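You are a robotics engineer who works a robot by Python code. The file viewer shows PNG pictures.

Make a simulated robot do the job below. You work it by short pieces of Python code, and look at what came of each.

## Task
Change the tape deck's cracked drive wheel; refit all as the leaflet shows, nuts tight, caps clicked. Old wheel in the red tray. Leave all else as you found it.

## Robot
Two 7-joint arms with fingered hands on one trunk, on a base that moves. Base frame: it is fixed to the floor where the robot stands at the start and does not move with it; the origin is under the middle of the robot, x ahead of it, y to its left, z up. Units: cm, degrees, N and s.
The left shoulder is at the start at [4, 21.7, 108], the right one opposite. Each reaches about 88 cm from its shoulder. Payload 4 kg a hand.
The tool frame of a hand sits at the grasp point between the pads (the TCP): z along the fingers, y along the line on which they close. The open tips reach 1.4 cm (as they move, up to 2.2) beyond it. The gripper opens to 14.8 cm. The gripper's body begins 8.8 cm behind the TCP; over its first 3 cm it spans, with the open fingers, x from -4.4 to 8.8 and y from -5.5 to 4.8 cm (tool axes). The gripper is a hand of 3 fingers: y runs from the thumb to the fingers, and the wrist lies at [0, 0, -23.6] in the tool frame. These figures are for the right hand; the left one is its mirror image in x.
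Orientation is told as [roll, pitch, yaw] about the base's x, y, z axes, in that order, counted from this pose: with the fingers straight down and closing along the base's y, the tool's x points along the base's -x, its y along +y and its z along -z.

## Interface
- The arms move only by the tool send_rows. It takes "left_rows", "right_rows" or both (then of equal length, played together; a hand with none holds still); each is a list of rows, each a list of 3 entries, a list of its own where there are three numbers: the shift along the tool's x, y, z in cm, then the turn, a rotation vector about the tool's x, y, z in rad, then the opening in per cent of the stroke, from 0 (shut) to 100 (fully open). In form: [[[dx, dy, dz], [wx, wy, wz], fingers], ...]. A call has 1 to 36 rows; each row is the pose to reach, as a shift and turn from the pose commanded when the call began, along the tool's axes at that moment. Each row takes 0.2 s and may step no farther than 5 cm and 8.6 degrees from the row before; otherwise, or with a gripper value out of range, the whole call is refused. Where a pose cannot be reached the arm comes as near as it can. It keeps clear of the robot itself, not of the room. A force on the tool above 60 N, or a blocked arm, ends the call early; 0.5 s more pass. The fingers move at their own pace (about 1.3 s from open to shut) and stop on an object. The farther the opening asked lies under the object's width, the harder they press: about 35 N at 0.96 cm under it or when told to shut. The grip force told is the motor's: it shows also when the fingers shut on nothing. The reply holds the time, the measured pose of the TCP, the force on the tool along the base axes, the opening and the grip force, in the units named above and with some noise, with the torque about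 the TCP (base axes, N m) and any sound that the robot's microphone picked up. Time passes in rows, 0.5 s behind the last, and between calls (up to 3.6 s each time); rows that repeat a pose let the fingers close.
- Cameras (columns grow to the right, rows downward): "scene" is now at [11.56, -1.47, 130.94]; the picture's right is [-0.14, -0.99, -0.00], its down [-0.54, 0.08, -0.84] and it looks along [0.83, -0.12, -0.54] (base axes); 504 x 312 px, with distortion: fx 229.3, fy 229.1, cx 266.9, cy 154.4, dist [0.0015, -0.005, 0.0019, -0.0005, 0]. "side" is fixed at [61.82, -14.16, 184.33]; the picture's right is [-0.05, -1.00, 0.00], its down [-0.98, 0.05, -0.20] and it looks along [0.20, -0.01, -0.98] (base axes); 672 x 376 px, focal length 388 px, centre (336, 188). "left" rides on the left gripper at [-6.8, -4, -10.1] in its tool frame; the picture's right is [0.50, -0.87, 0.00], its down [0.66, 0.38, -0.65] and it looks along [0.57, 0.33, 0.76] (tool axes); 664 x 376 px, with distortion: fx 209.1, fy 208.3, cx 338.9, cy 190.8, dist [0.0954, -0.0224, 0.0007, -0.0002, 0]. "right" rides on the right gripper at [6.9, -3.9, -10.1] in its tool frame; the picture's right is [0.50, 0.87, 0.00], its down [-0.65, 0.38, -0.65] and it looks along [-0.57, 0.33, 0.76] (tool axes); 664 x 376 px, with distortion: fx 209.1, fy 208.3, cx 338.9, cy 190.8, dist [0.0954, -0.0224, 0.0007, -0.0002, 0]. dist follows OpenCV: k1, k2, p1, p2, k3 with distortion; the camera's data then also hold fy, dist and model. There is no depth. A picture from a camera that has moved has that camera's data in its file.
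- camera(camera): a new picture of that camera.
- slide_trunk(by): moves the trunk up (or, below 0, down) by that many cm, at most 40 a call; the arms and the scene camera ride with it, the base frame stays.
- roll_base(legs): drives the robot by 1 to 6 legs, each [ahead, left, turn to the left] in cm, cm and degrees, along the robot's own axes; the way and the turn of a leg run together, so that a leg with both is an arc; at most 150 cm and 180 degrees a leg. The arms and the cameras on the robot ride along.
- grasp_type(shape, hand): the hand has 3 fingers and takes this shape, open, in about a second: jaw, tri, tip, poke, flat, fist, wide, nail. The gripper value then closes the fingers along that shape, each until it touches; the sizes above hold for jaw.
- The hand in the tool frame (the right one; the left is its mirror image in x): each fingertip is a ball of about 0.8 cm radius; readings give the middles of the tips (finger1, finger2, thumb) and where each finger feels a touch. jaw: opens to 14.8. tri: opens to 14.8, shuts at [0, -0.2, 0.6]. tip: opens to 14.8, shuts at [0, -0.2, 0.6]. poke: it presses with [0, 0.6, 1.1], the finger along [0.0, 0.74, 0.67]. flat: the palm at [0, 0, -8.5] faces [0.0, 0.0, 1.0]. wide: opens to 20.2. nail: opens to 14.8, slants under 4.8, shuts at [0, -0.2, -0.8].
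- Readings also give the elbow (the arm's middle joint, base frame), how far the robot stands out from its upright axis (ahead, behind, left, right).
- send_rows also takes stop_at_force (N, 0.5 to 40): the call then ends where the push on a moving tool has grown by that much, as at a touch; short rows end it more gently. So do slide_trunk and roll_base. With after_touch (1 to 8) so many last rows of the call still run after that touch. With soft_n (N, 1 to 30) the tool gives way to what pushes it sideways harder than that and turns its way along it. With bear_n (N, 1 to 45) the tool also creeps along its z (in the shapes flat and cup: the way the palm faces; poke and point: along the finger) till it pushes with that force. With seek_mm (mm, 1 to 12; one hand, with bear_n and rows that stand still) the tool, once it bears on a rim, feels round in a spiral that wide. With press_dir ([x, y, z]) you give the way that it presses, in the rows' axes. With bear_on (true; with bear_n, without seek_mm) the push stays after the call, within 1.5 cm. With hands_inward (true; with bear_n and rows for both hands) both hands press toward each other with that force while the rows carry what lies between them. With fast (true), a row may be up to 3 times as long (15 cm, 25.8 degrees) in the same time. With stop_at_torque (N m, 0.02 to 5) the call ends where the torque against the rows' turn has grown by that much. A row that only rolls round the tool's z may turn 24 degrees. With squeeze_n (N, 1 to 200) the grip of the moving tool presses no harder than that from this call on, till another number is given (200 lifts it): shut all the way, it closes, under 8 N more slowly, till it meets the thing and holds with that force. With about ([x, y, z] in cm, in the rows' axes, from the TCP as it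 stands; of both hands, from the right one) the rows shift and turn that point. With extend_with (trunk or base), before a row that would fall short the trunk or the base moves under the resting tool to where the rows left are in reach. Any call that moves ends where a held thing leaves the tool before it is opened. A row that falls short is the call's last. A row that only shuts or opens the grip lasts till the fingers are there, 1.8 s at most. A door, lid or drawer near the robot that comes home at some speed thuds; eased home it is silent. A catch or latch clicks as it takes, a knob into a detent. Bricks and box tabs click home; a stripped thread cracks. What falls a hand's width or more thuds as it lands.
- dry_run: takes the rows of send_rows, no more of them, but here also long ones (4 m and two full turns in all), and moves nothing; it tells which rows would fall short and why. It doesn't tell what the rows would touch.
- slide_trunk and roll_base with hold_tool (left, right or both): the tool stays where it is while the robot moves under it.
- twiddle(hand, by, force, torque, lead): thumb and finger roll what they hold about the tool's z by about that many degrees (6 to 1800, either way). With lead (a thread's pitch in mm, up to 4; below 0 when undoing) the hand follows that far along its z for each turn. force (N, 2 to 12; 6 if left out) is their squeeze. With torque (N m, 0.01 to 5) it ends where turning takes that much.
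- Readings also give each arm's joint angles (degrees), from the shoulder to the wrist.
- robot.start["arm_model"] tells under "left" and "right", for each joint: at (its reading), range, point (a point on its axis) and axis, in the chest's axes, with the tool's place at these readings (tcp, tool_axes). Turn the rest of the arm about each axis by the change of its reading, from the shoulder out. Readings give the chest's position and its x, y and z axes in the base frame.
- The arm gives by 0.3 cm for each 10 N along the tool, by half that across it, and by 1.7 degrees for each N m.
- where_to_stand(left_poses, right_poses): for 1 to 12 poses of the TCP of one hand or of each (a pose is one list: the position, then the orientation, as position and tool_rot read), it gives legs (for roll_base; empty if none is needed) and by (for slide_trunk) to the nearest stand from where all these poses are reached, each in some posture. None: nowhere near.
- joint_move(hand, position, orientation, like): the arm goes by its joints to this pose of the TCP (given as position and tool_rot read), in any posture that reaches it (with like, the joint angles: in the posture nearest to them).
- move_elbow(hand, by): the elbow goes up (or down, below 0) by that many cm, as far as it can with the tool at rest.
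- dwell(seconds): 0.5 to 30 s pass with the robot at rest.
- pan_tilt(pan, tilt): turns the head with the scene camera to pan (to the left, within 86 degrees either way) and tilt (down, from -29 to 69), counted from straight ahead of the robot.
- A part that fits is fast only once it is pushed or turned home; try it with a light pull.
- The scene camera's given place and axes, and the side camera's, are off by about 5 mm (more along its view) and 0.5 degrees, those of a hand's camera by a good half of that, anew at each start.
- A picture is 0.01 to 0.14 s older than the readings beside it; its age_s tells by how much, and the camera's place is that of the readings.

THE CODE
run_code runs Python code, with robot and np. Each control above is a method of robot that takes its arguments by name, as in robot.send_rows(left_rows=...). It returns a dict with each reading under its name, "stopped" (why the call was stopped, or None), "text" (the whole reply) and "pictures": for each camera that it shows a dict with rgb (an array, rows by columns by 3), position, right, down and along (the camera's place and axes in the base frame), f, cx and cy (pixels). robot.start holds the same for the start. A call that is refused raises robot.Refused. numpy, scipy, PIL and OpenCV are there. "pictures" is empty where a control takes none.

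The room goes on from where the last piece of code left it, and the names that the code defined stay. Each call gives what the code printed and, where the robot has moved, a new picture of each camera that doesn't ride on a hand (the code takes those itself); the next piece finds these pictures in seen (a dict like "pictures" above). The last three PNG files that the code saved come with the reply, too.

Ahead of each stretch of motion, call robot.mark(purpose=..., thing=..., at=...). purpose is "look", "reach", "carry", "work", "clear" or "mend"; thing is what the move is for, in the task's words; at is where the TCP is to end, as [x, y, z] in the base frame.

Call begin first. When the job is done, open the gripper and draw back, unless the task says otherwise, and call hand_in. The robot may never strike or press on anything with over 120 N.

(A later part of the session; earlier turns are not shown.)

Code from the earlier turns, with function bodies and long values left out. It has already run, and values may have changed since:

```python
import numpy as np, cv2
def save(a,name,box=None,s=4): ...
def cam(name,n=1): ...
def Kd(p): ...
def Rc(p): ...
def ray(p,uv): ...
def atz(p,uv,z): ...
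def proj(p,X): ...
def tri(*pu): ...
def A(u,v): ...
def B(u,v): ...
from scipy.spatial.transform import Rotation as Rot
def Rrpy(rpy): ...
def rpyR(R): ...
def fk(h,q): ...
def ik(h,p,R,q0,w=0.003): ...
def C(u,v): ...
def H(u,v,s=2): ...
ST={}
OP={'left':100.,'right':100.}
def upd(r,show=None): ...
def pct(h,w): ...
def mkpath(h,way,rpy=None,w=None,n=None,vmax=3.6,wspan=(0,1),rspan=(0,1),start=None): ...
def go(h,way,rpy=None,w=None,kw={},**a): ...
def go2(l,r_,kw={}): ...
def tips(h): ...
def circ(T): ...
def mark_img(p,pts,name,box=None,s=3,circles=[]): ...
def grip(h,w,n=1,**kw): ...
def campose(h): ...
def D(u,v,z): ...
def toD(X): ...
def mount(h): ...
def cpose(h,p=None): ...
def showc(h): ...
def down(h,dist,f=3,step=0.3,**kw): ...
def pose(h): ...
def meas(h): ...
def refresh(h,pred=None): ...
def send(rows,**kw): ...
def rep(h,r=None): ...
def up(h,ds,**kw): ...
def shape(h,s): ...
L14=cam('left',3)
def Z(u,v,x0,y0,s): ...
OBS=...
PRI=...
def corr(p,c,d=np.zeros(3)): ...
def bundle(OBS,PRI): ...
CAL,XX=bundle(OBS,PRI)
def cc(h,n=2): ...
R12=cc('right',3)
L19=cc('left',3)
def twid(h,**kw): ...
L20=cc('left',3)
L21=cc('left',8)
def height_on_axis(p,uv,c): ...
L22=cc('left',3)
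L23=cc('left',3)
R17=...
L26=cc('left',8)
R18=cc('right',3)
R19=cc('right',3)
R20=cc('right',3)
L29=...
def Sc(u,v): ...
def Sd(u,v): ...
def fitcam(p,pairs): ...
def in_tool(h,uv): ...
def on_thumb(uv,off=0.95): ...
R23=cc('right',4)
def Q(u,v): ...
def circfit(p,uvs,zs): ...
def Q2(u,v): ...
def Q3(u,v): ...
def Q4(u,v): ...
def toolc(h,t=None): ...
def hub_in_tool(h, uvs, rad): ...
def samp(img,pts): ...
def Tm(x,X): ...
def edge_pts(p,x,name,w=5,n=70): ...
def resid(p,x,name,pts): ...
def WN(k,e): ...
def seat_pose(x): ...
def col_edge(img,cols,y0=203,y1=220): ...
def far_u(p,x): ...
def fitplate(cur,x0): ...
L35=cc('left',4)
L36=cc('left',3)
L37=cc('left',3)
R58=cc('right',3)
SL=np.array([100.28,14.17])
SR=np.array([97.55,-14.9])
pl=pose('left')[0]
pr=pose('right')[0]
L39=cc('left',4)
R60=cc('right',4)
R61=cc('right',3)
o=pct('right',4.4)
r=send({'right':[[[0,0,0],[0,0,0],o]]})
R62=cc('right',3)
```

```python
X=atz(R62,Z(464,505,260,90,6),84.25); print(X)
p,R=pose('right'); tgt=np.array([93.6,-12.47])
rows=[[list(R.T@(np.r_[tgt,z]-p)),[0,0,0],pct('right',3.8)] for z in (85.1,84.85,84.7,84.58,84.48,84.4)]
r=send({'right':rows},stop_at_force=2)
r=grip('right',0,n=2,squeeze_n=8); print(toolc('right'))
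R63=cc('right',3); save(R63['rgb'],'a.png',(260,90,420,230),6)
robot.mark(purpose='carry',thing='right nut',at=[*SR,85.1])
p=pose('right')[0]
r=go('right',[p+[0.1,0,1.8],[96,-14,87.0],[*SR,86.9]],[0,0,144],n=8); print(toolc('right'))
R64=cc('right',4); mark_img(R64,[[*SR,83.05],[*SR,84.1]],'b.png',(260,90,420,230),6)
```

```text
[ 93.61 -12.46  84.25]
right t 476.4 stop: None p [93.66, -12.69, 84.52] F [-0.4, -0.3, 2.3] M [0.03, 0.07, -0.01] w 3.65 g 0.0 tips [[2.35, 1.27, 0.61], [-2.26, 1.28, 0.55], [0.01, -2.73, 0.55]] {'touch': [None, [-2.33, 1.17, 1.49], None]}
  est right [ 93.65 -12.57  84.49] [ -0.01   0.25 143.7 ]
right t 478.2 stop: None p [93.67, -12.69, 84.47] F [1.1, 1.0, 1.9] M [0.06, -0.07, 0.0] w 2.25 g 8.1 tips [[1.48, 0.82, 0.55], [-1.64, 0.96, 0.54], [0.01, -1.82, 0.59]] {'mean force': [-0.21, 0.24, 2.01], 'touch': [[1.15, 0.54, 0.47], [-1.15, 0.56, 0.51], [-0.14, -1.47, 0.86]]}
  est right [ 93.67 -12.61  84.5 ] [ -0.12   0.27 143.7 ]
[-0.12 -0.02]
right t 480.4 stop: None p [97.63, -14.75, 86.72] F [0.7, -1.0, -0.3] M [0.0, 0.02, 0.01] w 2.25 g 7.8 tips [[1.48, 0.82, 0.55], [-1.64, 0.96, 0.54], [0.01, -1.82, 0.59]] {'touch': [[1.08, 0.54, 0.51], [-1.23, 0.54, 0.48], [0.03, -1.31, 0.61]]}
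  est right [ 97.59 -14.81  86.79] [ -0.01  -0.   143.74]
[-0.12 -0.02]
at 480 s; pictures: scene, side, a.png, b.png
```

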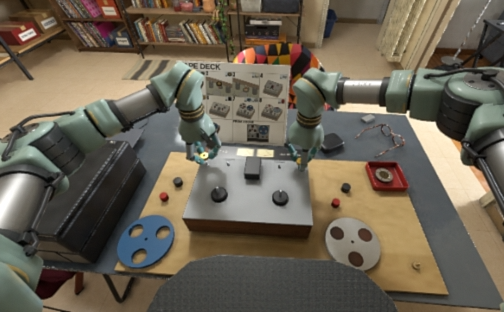

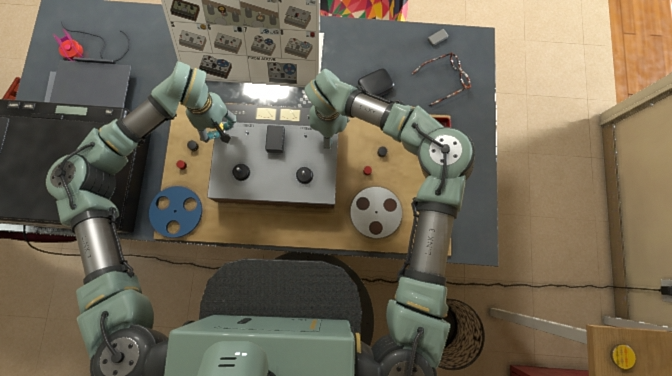

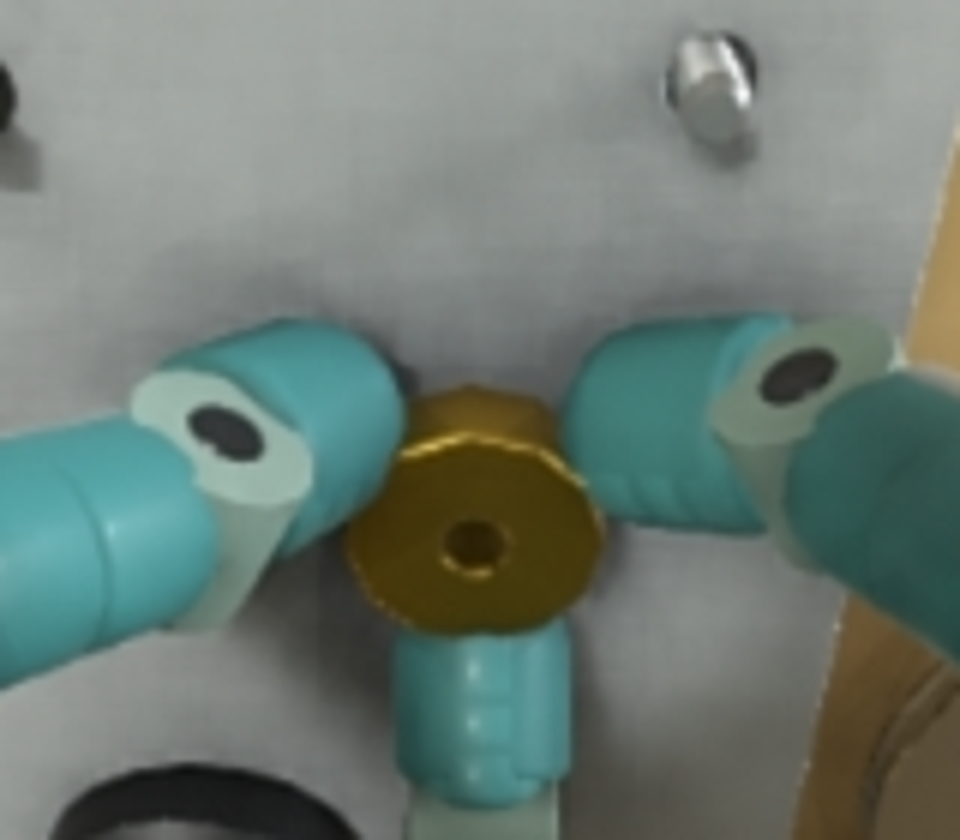

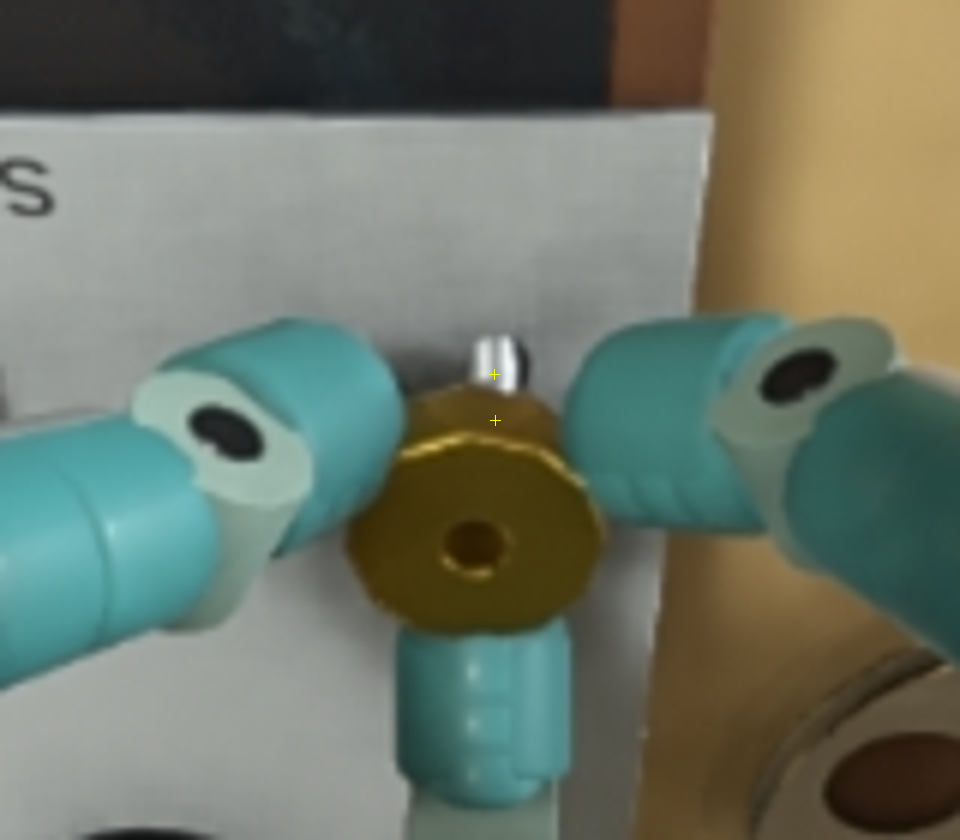

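```python
def FL(u,v): return (663-(u-.5)/2,375-(v-.5)/2)
OB2=[(n,h,p,uv) for n,h,p,uv in OBS]
_c={}
def cz(h,p):
    if id(p) not in _c: _c[id(p)]=corr(p,CAL[h])
    return _c[id(p)]
OB2=[(n,h,cz(h,p),uv) for n,h,p,uv in OBS if n not in('blk','pBR')]
OB2+=[('sLb','left',L23,Z(561,472,200,20,4)),('sLb','left',L39,Z(558,372,260,90,7)),('sLb','left',L29,H(1108,366)),('sLb','left',L35,H(1110,356)),
('sLt','left',L23,Z(562,498,200,20,4)),('sLt','left',L29,H(1131,386)),('sLt','left',L35,H(1137,374)),('sLt','left',L20,Z(506,464,240,80,5)),('sLt','right',R23,H(34,217)),
('sRt','left',L29,H(236,383)),('sRt','left',L35,H(226,374)),('sRt','right',R20,Z(572,501,200,20,4)),('sRt','right',R62,Z(686,85,260,90,6)),('sRt','right',R63,Z(720,112,260,90,6)),('sRt','right',R18,Z(496,471,240,80,5)),('sRt','right',R17,Z(560,523,200,20,4)),('sRt','right',R12,H(568,103)),
('kLs','left',L23,Z(233,252,200,20,4)),('kLs','left',L22,Z(12,85,240,80,5)),('kLs','right',R12,H(818,497)),('kLs','right',R23,H(192,108)),('kLs','left',L36,H(693,285,1.5)),
('kRs','right',R17,Z(707,747,200,20,4)),('kRs','right',R18,Z(703,762,240,80,5)),('kRs','right',R19,H(860,163)),('kRs','right',R20,Z(860,190,200,20,4)),('kRs','left',L36,H(339,285,1.5)),
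('pBL','left',L19,H(616,202)),('pBL','left',cz('left',L14),H(431,196)),('pBL','left',L20,Z(314,188,240,80,5)),('pBL','left',L29,H(1120,428)),('pBL','left',L21,FL(581,362)),
('spL','left',L26,FL(1090,587)),('spR','left',L26,FL(1308,447)),('spL','left',L19,H(801,519)),('spR','left',L19,H(1182,532)),('spR','right',R12,H(1113,87)),('spL','right',R12,H(1088,485)),('spR','right',R23,H(1017,309)),('spL','right',R23,H(484,473)),
('nLt','left',L20,Z(506,474,240,80,5)),('nLt','left',L19,H(681,302))]
PR2=dict(PRI); PR2.update({'sLt':[100.28,14.22,None],'sRt':[97.56,-14.9,None],'sLb':[None,None,83.05],'pBL':[None,None,83.05],'pFL':[None,None,83.05],'kLs':[99.66,7.52,None],'kRs':[98.15,-8.37,None]})
CAL2,X2=bundle(OB2,PR2); print(CAL2)
for n,X in X2.items(): print(n,X,toD(X))
for n,h,p,uv in OB2:
    e=proj(corr(p,CAL2[h]),X2[n])-uv
    if np.linalg.norm(e)>2: print('  res',n,h,e)
```

```text
rms 0.7181768429916408
{'left': array([-0.14,  0.14,  0.07, -0.07,  0.24, -0.22]), 'right': array([ 0.02, -0.  , -0.07, -0.12,  0.18, -0.  ])}
capLt [88.56  9.13 87.51] [-0.03  8.5 ]
capRt [86.93 -7.81 87.37] [-0.02 -8.51]
kL [99.63  7.57 84.96] [11.14  8.02]
kLs [99.65  7.59 84.09] [11.16  8.04]
kR [98.27 -8.33 84.81] [11.31 -7.95]
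kRs [98.19 -8.36 83.99] [11.24 -7.98]
nLt [100.17  14.17  84.32] [11.05 14.64]
nR [ 97.48 -14.85  84.2 ] [ 11.15 -14.5 ]
pBL [103.41  16.11  82.98] [14.08 16.87]
pFL [82.18 18.13 83.01] [-7.24 16.85]
rL [88.55  9.1  85.32] [-0.04  8.48]
rR [86.95 -7.85 85.16] [-0.   -8.55]
sLb [100.12  14.06  82.98] [11.01 14.53]
sLt [100.24  14.17  83.91] [11.12 14.65]
sRt [ 97.57 -14.91  83.86] [ 11.24 -14.56]
spL [88.49  9.15 86.55] [-0.1   8.52]
spR [86.93 -7.82 86.55] [-0.03 -8.53]
  res spL left [ 0.56 -2.7 ]
  res spL left [ 0.69 -2.89]
  res spR left [2.71 1.7 ]
  res rL left [ 0.73 -2.74]
  res sLb left [ 0.72 -2.9 ]
  res sLb left [-0.26  2.23]
  res sLb left [-3.79  2.67]
  res sLt left [ 0.97 -2.14]
  res sLt left [-3.58  2.81]
  res sLt left [-0.86  2.07]
  res sLt left [-0.52 -4.32]
  res sLt right [-2.09  1.93]
  res sRt left [3.28 2.87]
  res sRt left [1.83 2.14]
  res sRt right [ 2.3  -0.11]
  res kLs left [ 0.72 -3.03]
  res kLs left [0.41 3.24]
  res kRs left [-1.87  2.77]
  res pBL left [-2.52  0.14]
  res pBL left [-4.    1.78]
  res pBL left [-2.02  0.52]
  res spR right [-0.73  2.89]
  res spR right [4.44 2.18]
  res spL right [-0.57  1.95]
at 480 s; pictures: none, as the robot has not moved
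```

```python
def txy(h,uv,z):
    t,Rm=mount(h); p=dict(R12); p['position']=t; p['right'],p['down'],p['along']=Rm.T
    o,v=ray(corr(corr(p,CAL[h]),CAL2[h]),uv); return (o+v*(z-o[2])/v[2])[:2]
# check on the picture right after the left nut was lifted off (TCP 100.35,14.25, tilted 1.4 deg)
print('L23',txy('left',Z(561,472,200,20,4),88.39-83.05),txy('left',Z(566,622,200,20,4),0.35))
dL=txy('left',Z(558,372,260,90,7),87.27-83.05)-txy('left',Z(582,607,260,90,7),0.43)
dR=txy('right',Z(497,360,260,90,6),86.79-83.05)-txy('right',Z(475,547,260,90,6),0.25)
dR63=txy('right',Z(720,112,260,90,6),84.5-84.0)-txy('right',Z(475,547,260,90,6),0.25)
print(dL,dR,dR63)
tL=pose('left')[0]+pose('left')[1]@np.r_[dL,0]; tR=pose('right')[0]+pose('right')[1]@np.r_[dR,0]
print(tL,tR,np.array([93.67,-12.61,0])+Rrpy([0,0,143.7])@np.r_[dR63,0])
save(L39['rgb'],'a.png',(320,125,360,165),20); save(R64['rgb'],'b.png',(320,125,360,165),20); save(L23['rgb'],'c.png',(320,125,360,165),20)
```

```text
L23 [-0.04  0.17] [-0.02  0.1 ]
[-0.36  0.05] [0.29 0.15] [ 4.69 -0.45]
[100.04  13.85  87.26] [ 97.73 -15.11  86.79] [ 97.71 -15.03   0.  ]
at 480 s; pictures: a.png, b.png, c.png
```

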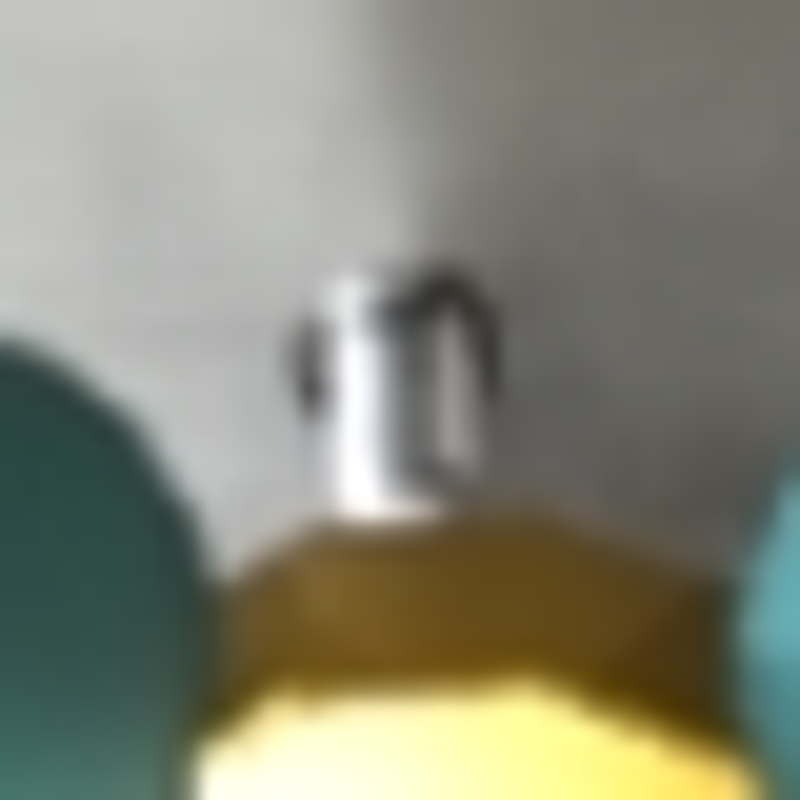

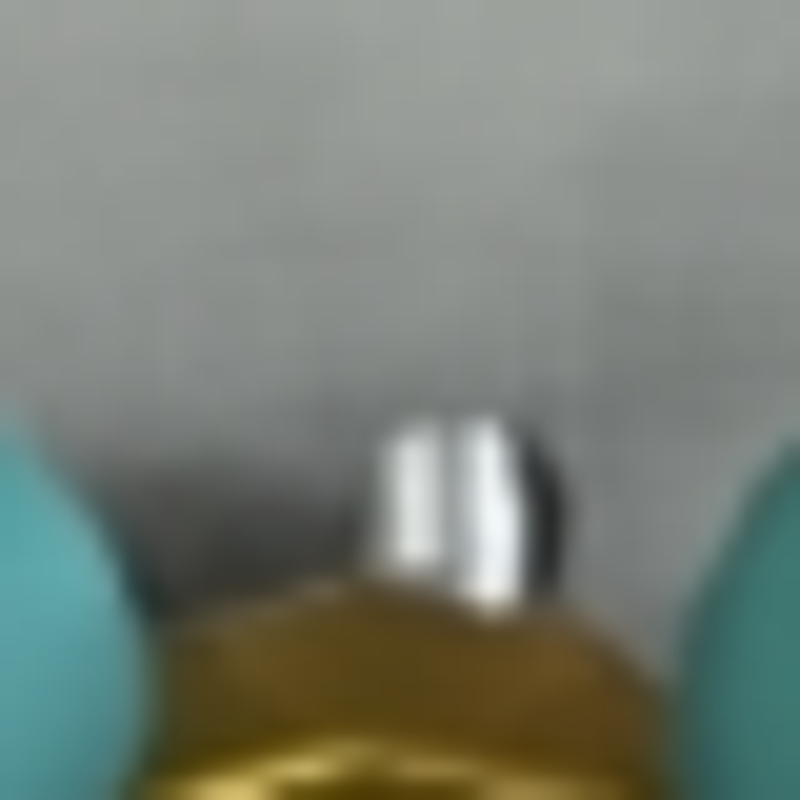

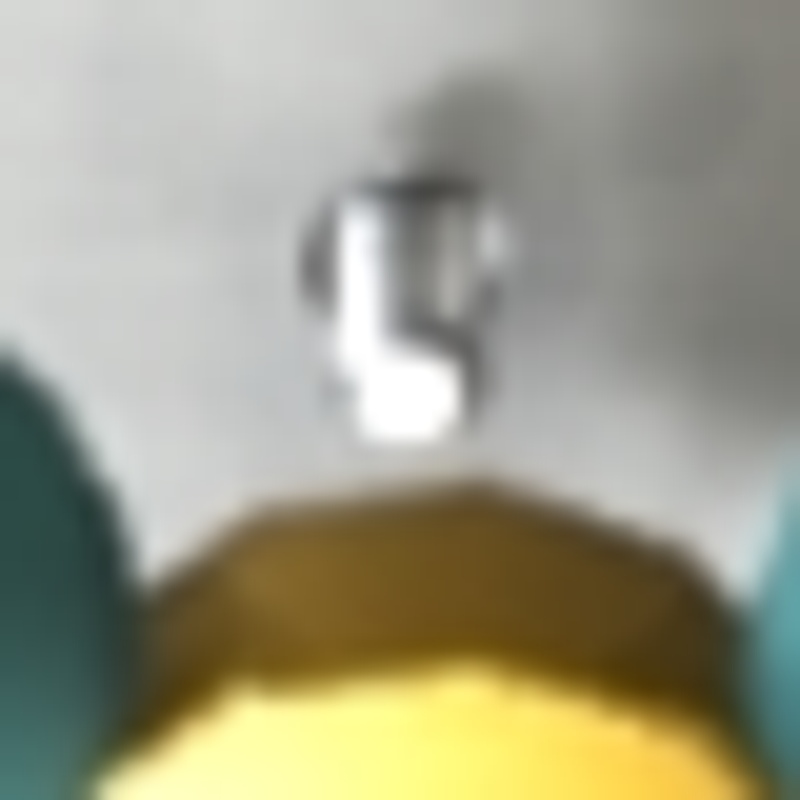

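```python
def lower(h,xy,zs,f,rpy=None,**kw):
    p,R=pose(h); rv=[0,0,0] if rpy is None else [float(x) for x in Rot.from_matrix(R.T@Rrpy(rpy)).as_rotvec()]
    return send({h:[[list(R.T@(np.r_[xy[0],xy[1],z]-p)),rv,OP[h]] for z in zs]},stop_at_force=f,**kw)
robot.mark(purpose='carry',thing='left nut',at=[100.06,13.88,85.15])
r=lower('left',[100.06,13.89],(86.9,86.4,86.05,85.8,85.6,85.45,85.3,85.15,85.0,84.9),2.5)
L40=cc('left',3); save(L40['rgb'],'a.png',(260,90,420,230),6)
robot.mark(purpose='carry',thing='right nut',at=[97.71,-15.06,85.0])
r=lower('right',[97.71,-15.06],(86.4,86.0,85.7,85.5,85.3,85.15,85.0,84.85,84.7),2.5)
R65=cc('right',3); save(R65['rgb'],'b.png',(260,90,420,230),6)
```

```text
left t 482.2 stop: stopped in row 7 (left hand): the force on the tool changed by as much as was asked; the commanded pose now lies on the row's line, as far along as the tool got p [100.17, 14.01, 85.82] F [-0.6, -0.1, 0.5] M [0.02, 0.02, 0.05] w 2.16 g 10.0 tips [[-1.49, 0.91, 0.6], [1.7, 0.93, 0.6], [0.02, -1.91, 0.49]] {'stopped in row 7 (left hand)': "the force on the tool changed by as much as was asked; the commanded pose now lies on the row's line, as far along as the tool got", 'touch': [[-0.96, 0.58, 0.57], [1.18, 0.7, 0.59], [0.0, -1.32, 0.48]]}
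  est left [100.09  13.98  85.79] [   0.06    0.14 -115.91]
right t 484.8 stop: stopped in row 9 (right hand): the force on the tool changed by as much as was asked; the commanded pose now lies on the row's line, as far along as the tool got p [97.53, -14.93, 84.72] F [-0.2, -1.8, -0.5] M [0.03, -0.01, 0.02] w 2.23 g 7.8 tips [[1.65, 0.94, 0.66], [-1.55, 0.92, 0.62], [0.01, -1.82, 0.59]] {'stopped in row 9 (right hand)': "the force on the tool changed by as much as was asked; the commanded pose now lies on the row's line, as far along as the tool got", 'touch': [[1.15, 0.66, 0.55], [-1.24, 0.65, 0.63], [0.0, -1.23, 0.65]]}
  est right [ 97.56 -15.03  84.8 ] [  0.02  -0.07 143.81]
at 485 s; pictures: scene, side, a.png, b.png
```

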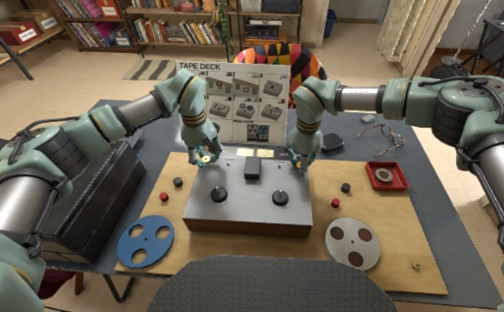

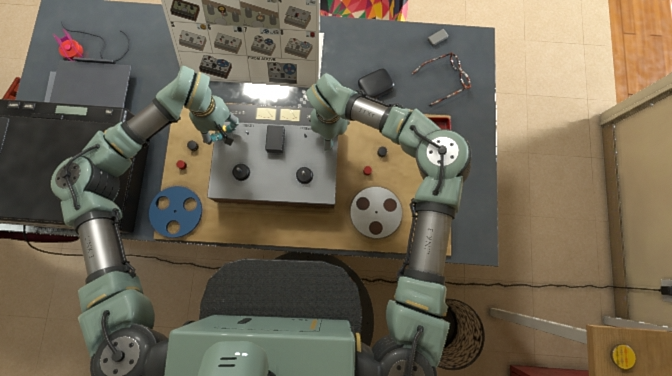

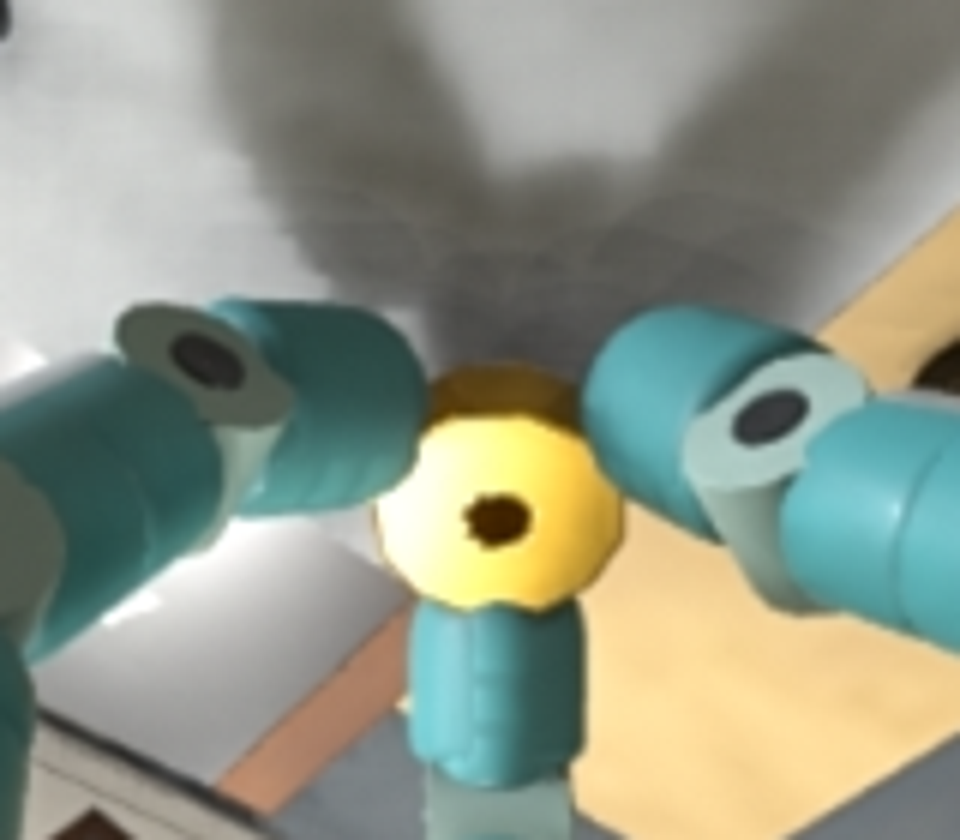

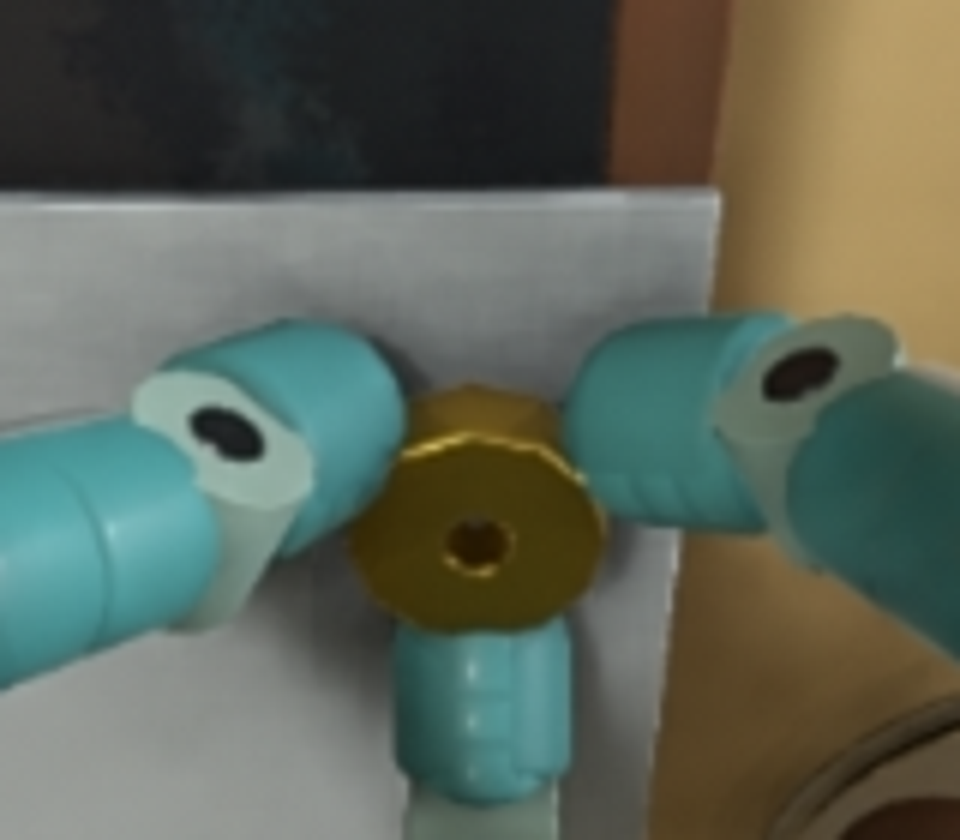

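```python
L40=cc('left',6)
a=np.hstack([L22['rgb'][60:130,220:290],L40['rgb'][60:130,220:290],L39['rgb'][60:130,220:290]]); save(a,'a.png',None,7)
a=np.hstack([L22['rgb'][140:210,305:375],L40['rgb'][140:210,305:375],L39['rgb'][140:210,305:375]]); save(a,'b.png',None,7)
save(L40['rgb'],'c.png',None,2)
```

```text
at 485 s; pictures: a.png, b.png, c.png
```

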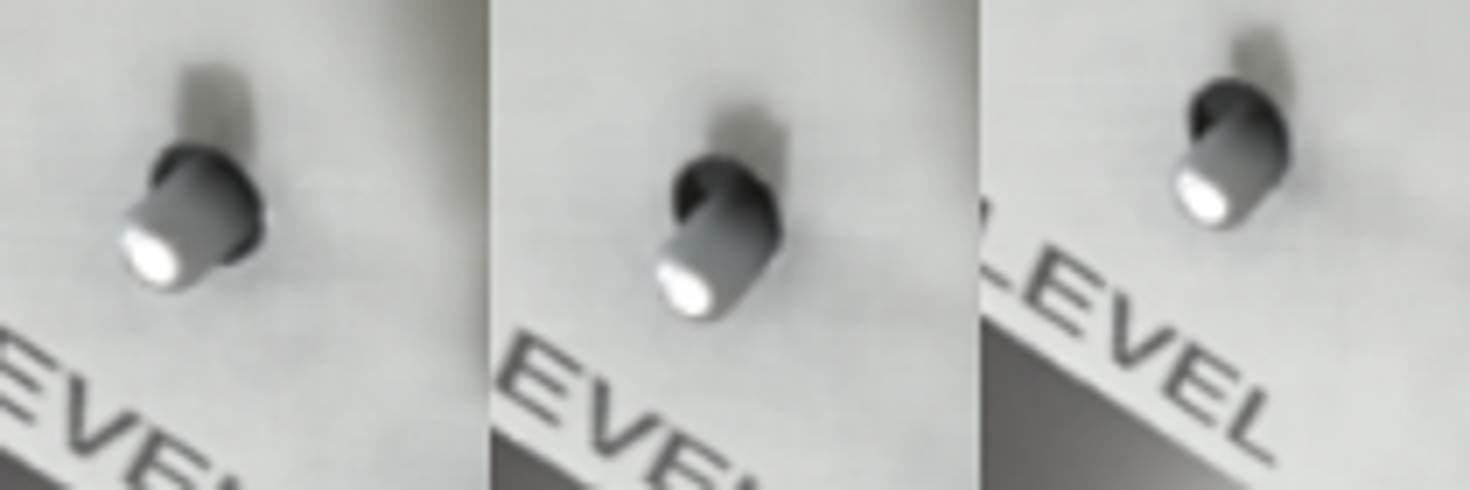

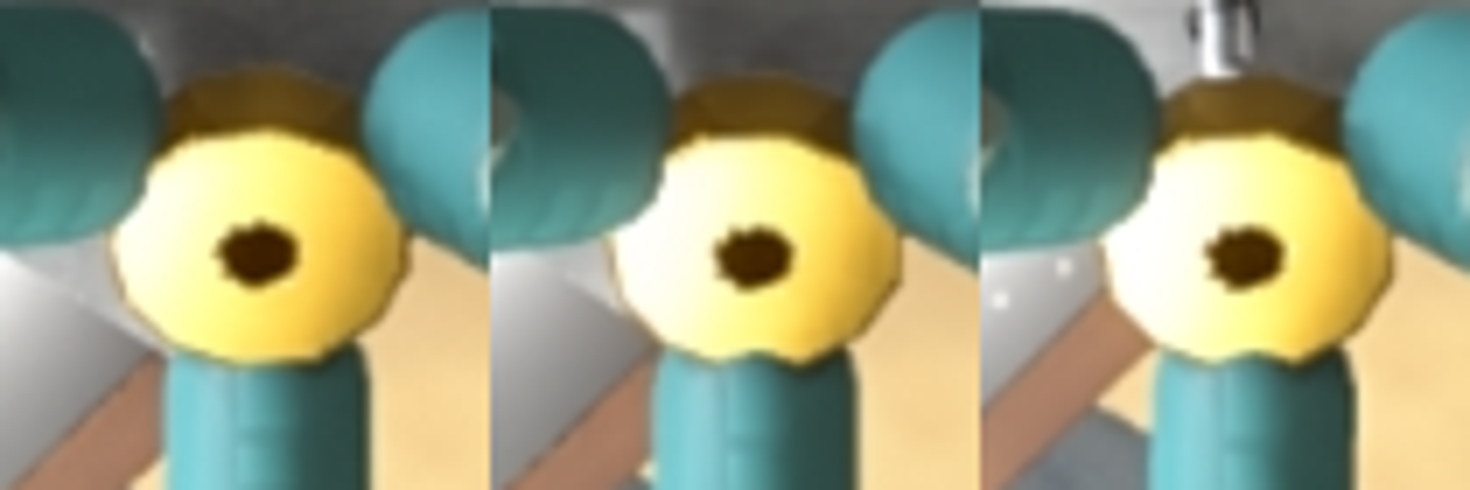

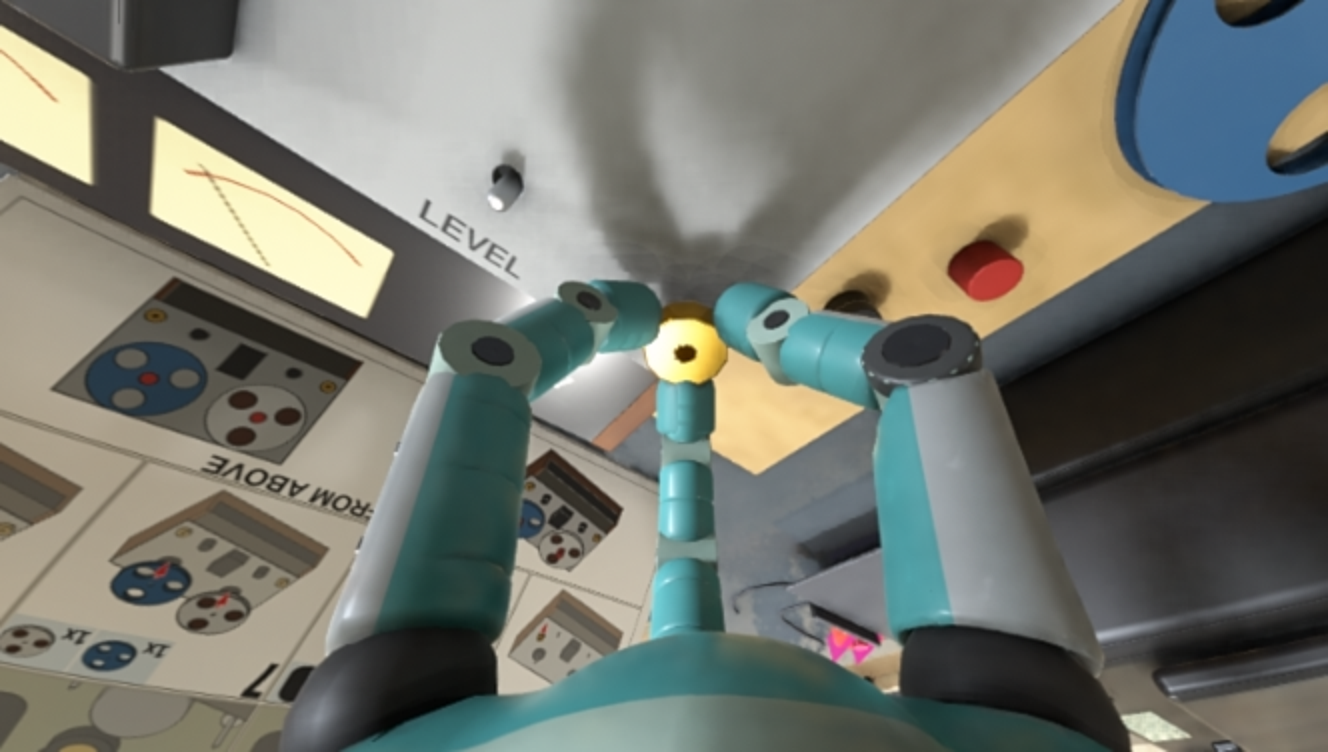

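```python
def vec(p,zt,sh,nu):
    q=corr(p,CAL2['left']); zc=cpose_raw(p)
    dz=q['position'][2]-(zt+10.15+zc)
    return (atz(q,sh,84.05+dz)-atz(q,nu,zt-0.4+dz))[:2]
cpose_raw=lambda p:0.0
a=vec(L22,85.37,Z(150,257,220,60,7),Z(259,255,305,140,7))
b=vec(L40,85.79,Z(683-490,290,220,60,7),Z(754-490,258,305,140,7))
c=vec(L39,87.27,Z(1201-980,198,220,60,7),Z(1245-980,258,305,140,7))
d=vec(L23,88.39,Z(233,252,200,20,4),Z(566,622,200,20,4))
print(a,b,c,d,'move',b-a, 'target from L39',np.array([100.15,14.2])+c-a,'from L40',pose('left')[0][:2]+b-a)
```

```text
[-0.66 -6.64] [-0.44 -6.55] [-0.53 -6.81] [-0.55 -6.55] move [0.23 0.09] target from L39 [100.28  14.03] from L40 [100.32  14.07]
at 485 s; pictures: none, as the robot has not moved
```

```python
robot.mark(purpose='carry',thing='left nut',at=[100.28,14.06,85.0])
r=lower('left',[100.28,14.06],(85.9,85.85,85.7,85.55,85.4,85.25,85.1,84.95,84.85),2.5)
L41=cc('left',3); save(L41['rgb'],'a.png',(260,90,420,230),6)
```

```text
left t 487.2 stop: stopped in row 9 (left hand): the force on the tool changed by as much as was asked; the commanded pose now lies on the row's line, as far along as the tool got p [100.21, 14.01, 84.85] F [-2.0, -1.5, -1.8] M [-0.01, 0.06, 0.01] w 2.18 g 9.4 tips [[-1.52, 0.77, 0.57], [1.7, 0.93, 0.6], [-0.05, -1.9, 0.48]] {'stopped in row 9 (left hand)': "the force on the tool changed by as much as was asked; the commanded pose now lies on the row's line, as far along as the tool got", 'touch': [[-1.03, 0.55, 0.63], [1.22, 0.66, 0.53], [0.02, -1.37, 0.52]]}
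  est left [100.2   14.11  84.91] [   0.      0.15 -115.88]
at 487 s; pictures: scene, side, a.png
```

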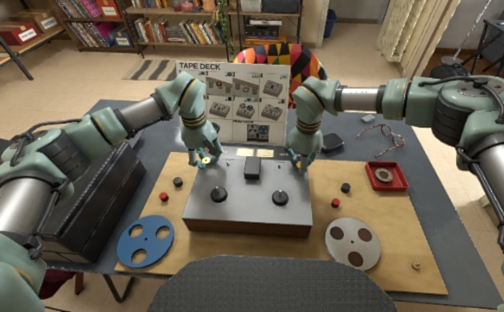

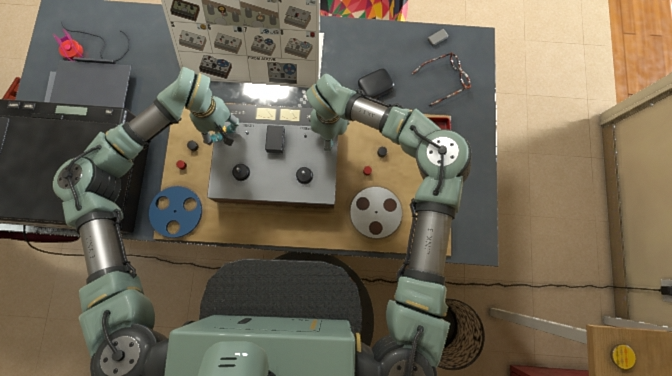

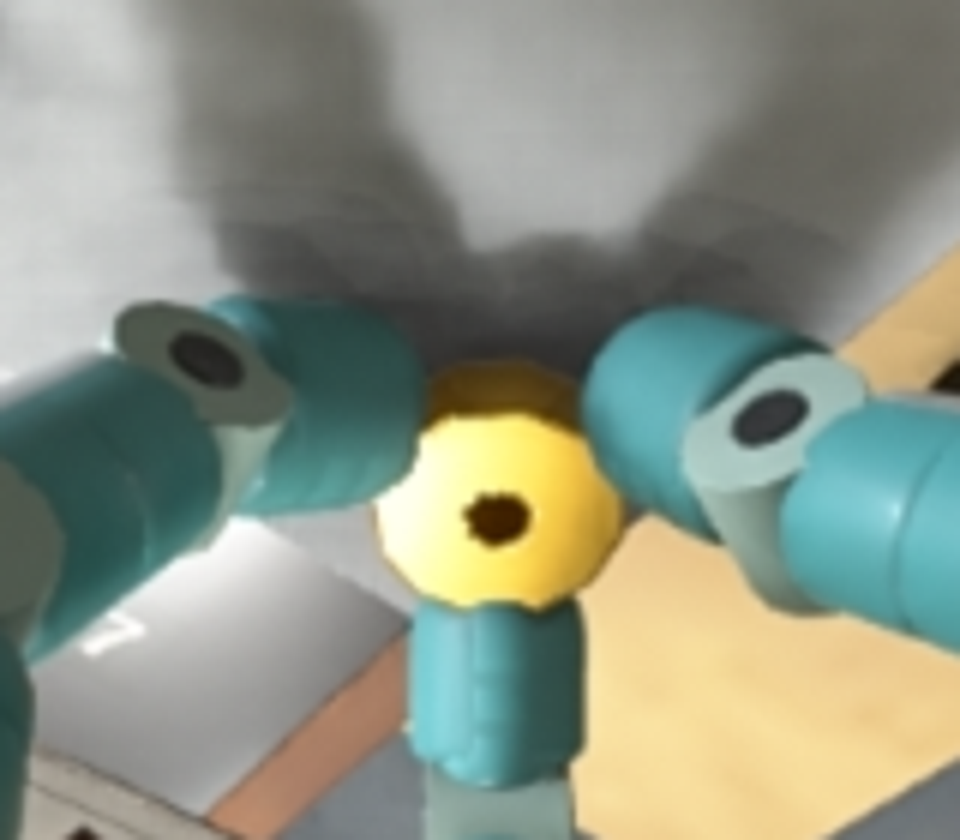

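```python
robot.mark(purpose='work',thing='left nut',at=[100.22,14.1,84.55])
r=twid('left',by=1800,lead=1.0,force=8,torque=0.2); print(ST['left_joint angles'],ST['left_tool_rot'])
L42=cc('left',3); save(L42['rgb'],'a.png',(260,90,420,230),6)
```

```text
left t 558.2 stop: the twist at the wrist rose to the torque asked for p [100.35, 14.17, 84.56] F [-0.4, -1.0, -0.1] M [-0.02, -0.03, 0.02] w 3.0 g 0.0 tips [[-1.79, 1.4, 0.65], [2.11, 0.9, 0.68], [0.08, -2.22, 0.6]] {'fingers rolled': 1189.0, 'strokes': 8, 'mean force': [0.12, 0.0, 0.22]}
  est left [100.27  14.19  84.53] [ -0.75  -0.12 -53.33]
[94.5, 33.0, -114.5, 83.3, -105.9, 81.0, -113.5] [-0.8, -0.1, -53.3]
at 558 s; pictures: scene, side, a.png
```

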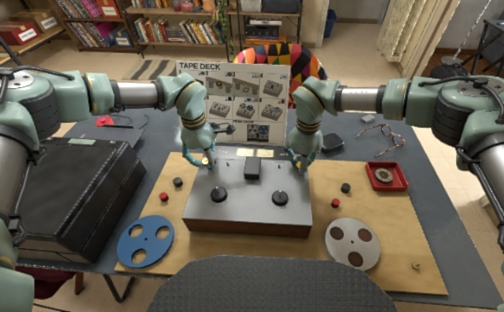

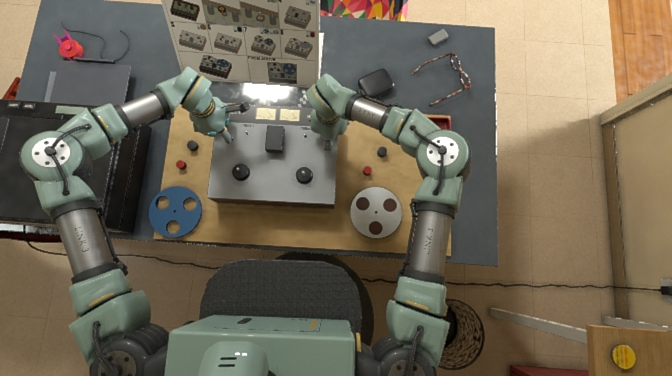

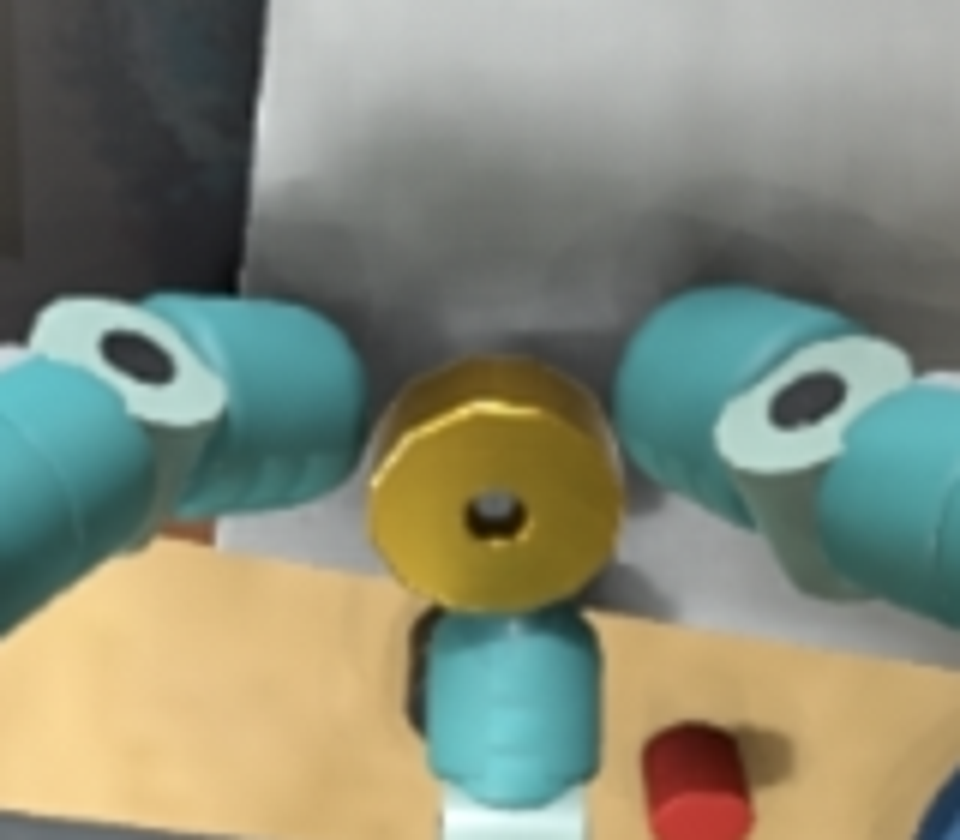

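```python
def snug(h,tq=0.3,sq=18):
    r=grip(h,0,n=2,squeeze_n=sq); a=cc(h,3); y0=rpyR(pose(h)[1])[2]
    r=send({h:[[[0,0,0],[0,0,np.radians(1.5*i)],0] for i in range(1,17)]},stop_at_torque=tq)
    b=cc(h,3); print('turned',y0-rpyR(pose(h)[1])[2]); return a,b
a,b=snug('left')
save(np.hstack([a['rgb'][130:220,295:385],b['rgb'][130:220,295:385]]),'a.png',None,8)
```

```text
left t 559.4 stop: None p [100.38, 14.2, 84.52] F [1.6, 1.8, -0.4] M [-0.04, 0.0, 0.01] w 2.33 g 12.7 tips [[-1.45, 1.0, 0.53], [1.57, 0.99, 0.47], [0.05, -1.82, 0.49]] {'mean force': [0.27, 0.37, 0.7], 'touch': [[-1.18, 0.6, 0.52], [1.03, 0.52, 0.47], [0.05, -1.35, 0.47]]}
  est left [100.29  14.21  84.51] [ -0.75  -0.12 -53.33]
left t 564.2 stop: None p [100.21, 14.06, 84.51] F [-4.3, -1.4, 0.4] M [0.05, -0.01, 0.16] w 2.22 g 18.0 tips [[-1.59, 0.4, 0.56], [1.72, 0.75, 0.49], [-0.02, -1.71, 0.44]] {'touch': [[-1.08, 0.26, 0.51], [1.29, 0.62, 0.6], [0.08, -1.19, 0.44]]}
  est left [100.21  14.12  84.53] [ -0.84  -0.16 -77.03]
turned 23.705562028274073
at 564 s; pictures: scene, side, a.png
```

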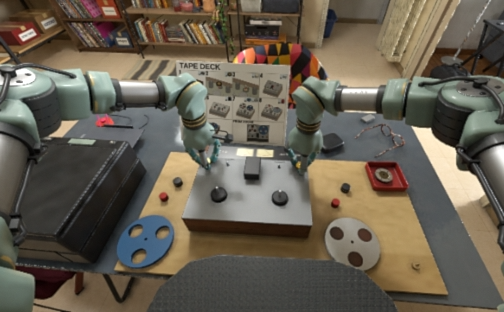

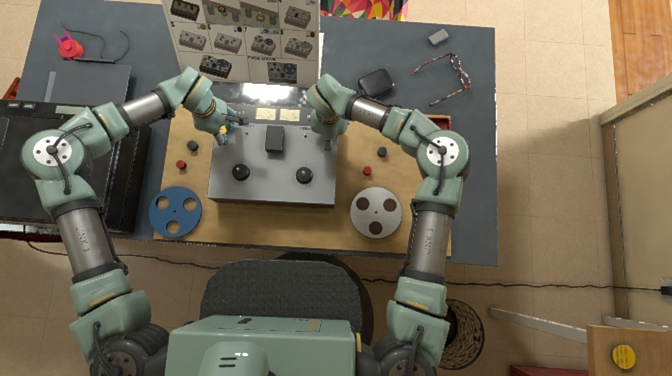

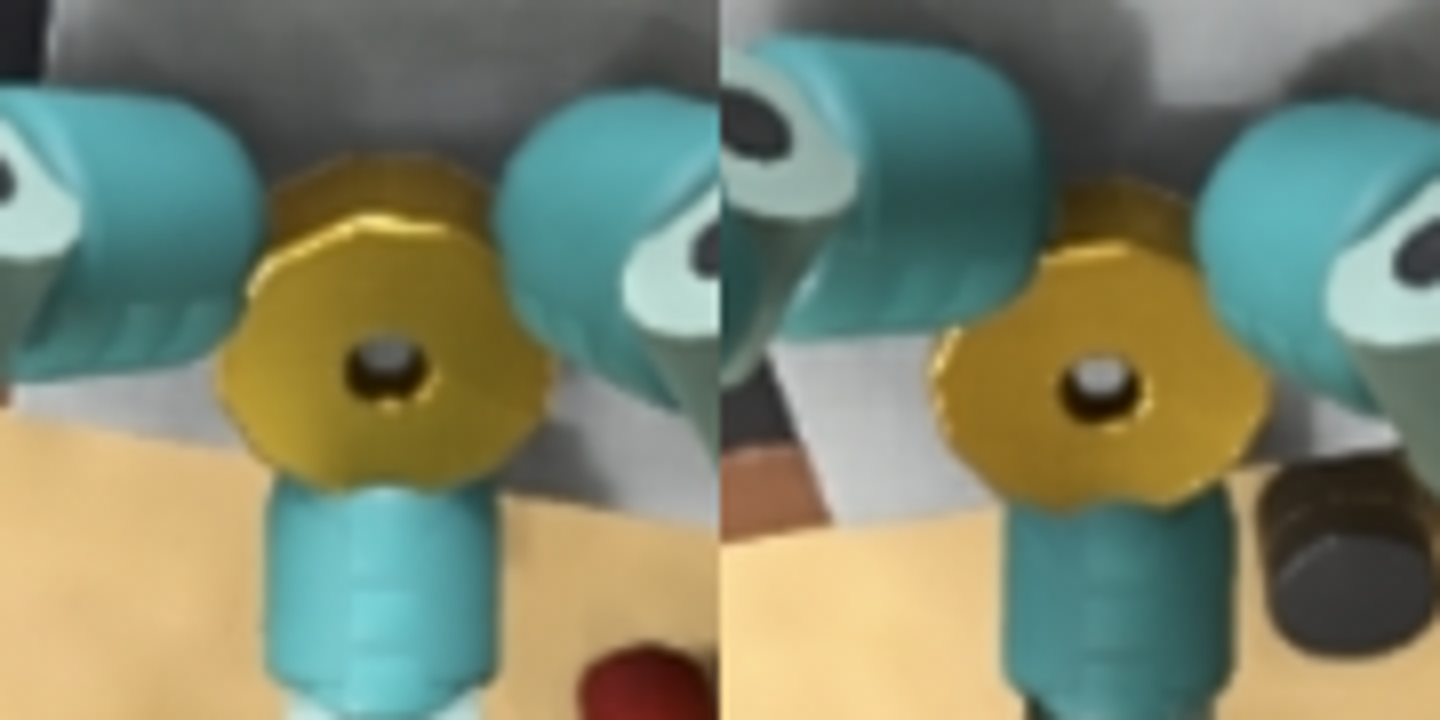

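```python
r=send({'left':[[[0,0,0],[0,0,np.radians(1.5*i)],0] for i in range(1,15)]},stop_at_torque=0.11)
c=cc('left',3)
save(np.hstack([b['rgb'][130:220,295:385],c['rgb'][130:220,295:385]]),'a.png',None,8)
```

```text
left t 567.6 stop: None p [100.07, 14.15, 84.5] F [-5.1, -0.9, 0.4] M [-0.07, 0.02, 0.13] w 2.23 g 17.7 tips [[-1.44, 1.08, 0.55], [1.82, 0.49, 0.51], [0.07, -1.61, 0.32]] {'touch': [[-0.95, 0.8, 0.57], [1.34, 0.55, 0.5], [-0.12, -0.94, 0.49]]}
  est left [100.09  14.14  84.49] [ -0.62  -0.81 -98.02]
at 568 s; pictures: scene, side, a.png
```

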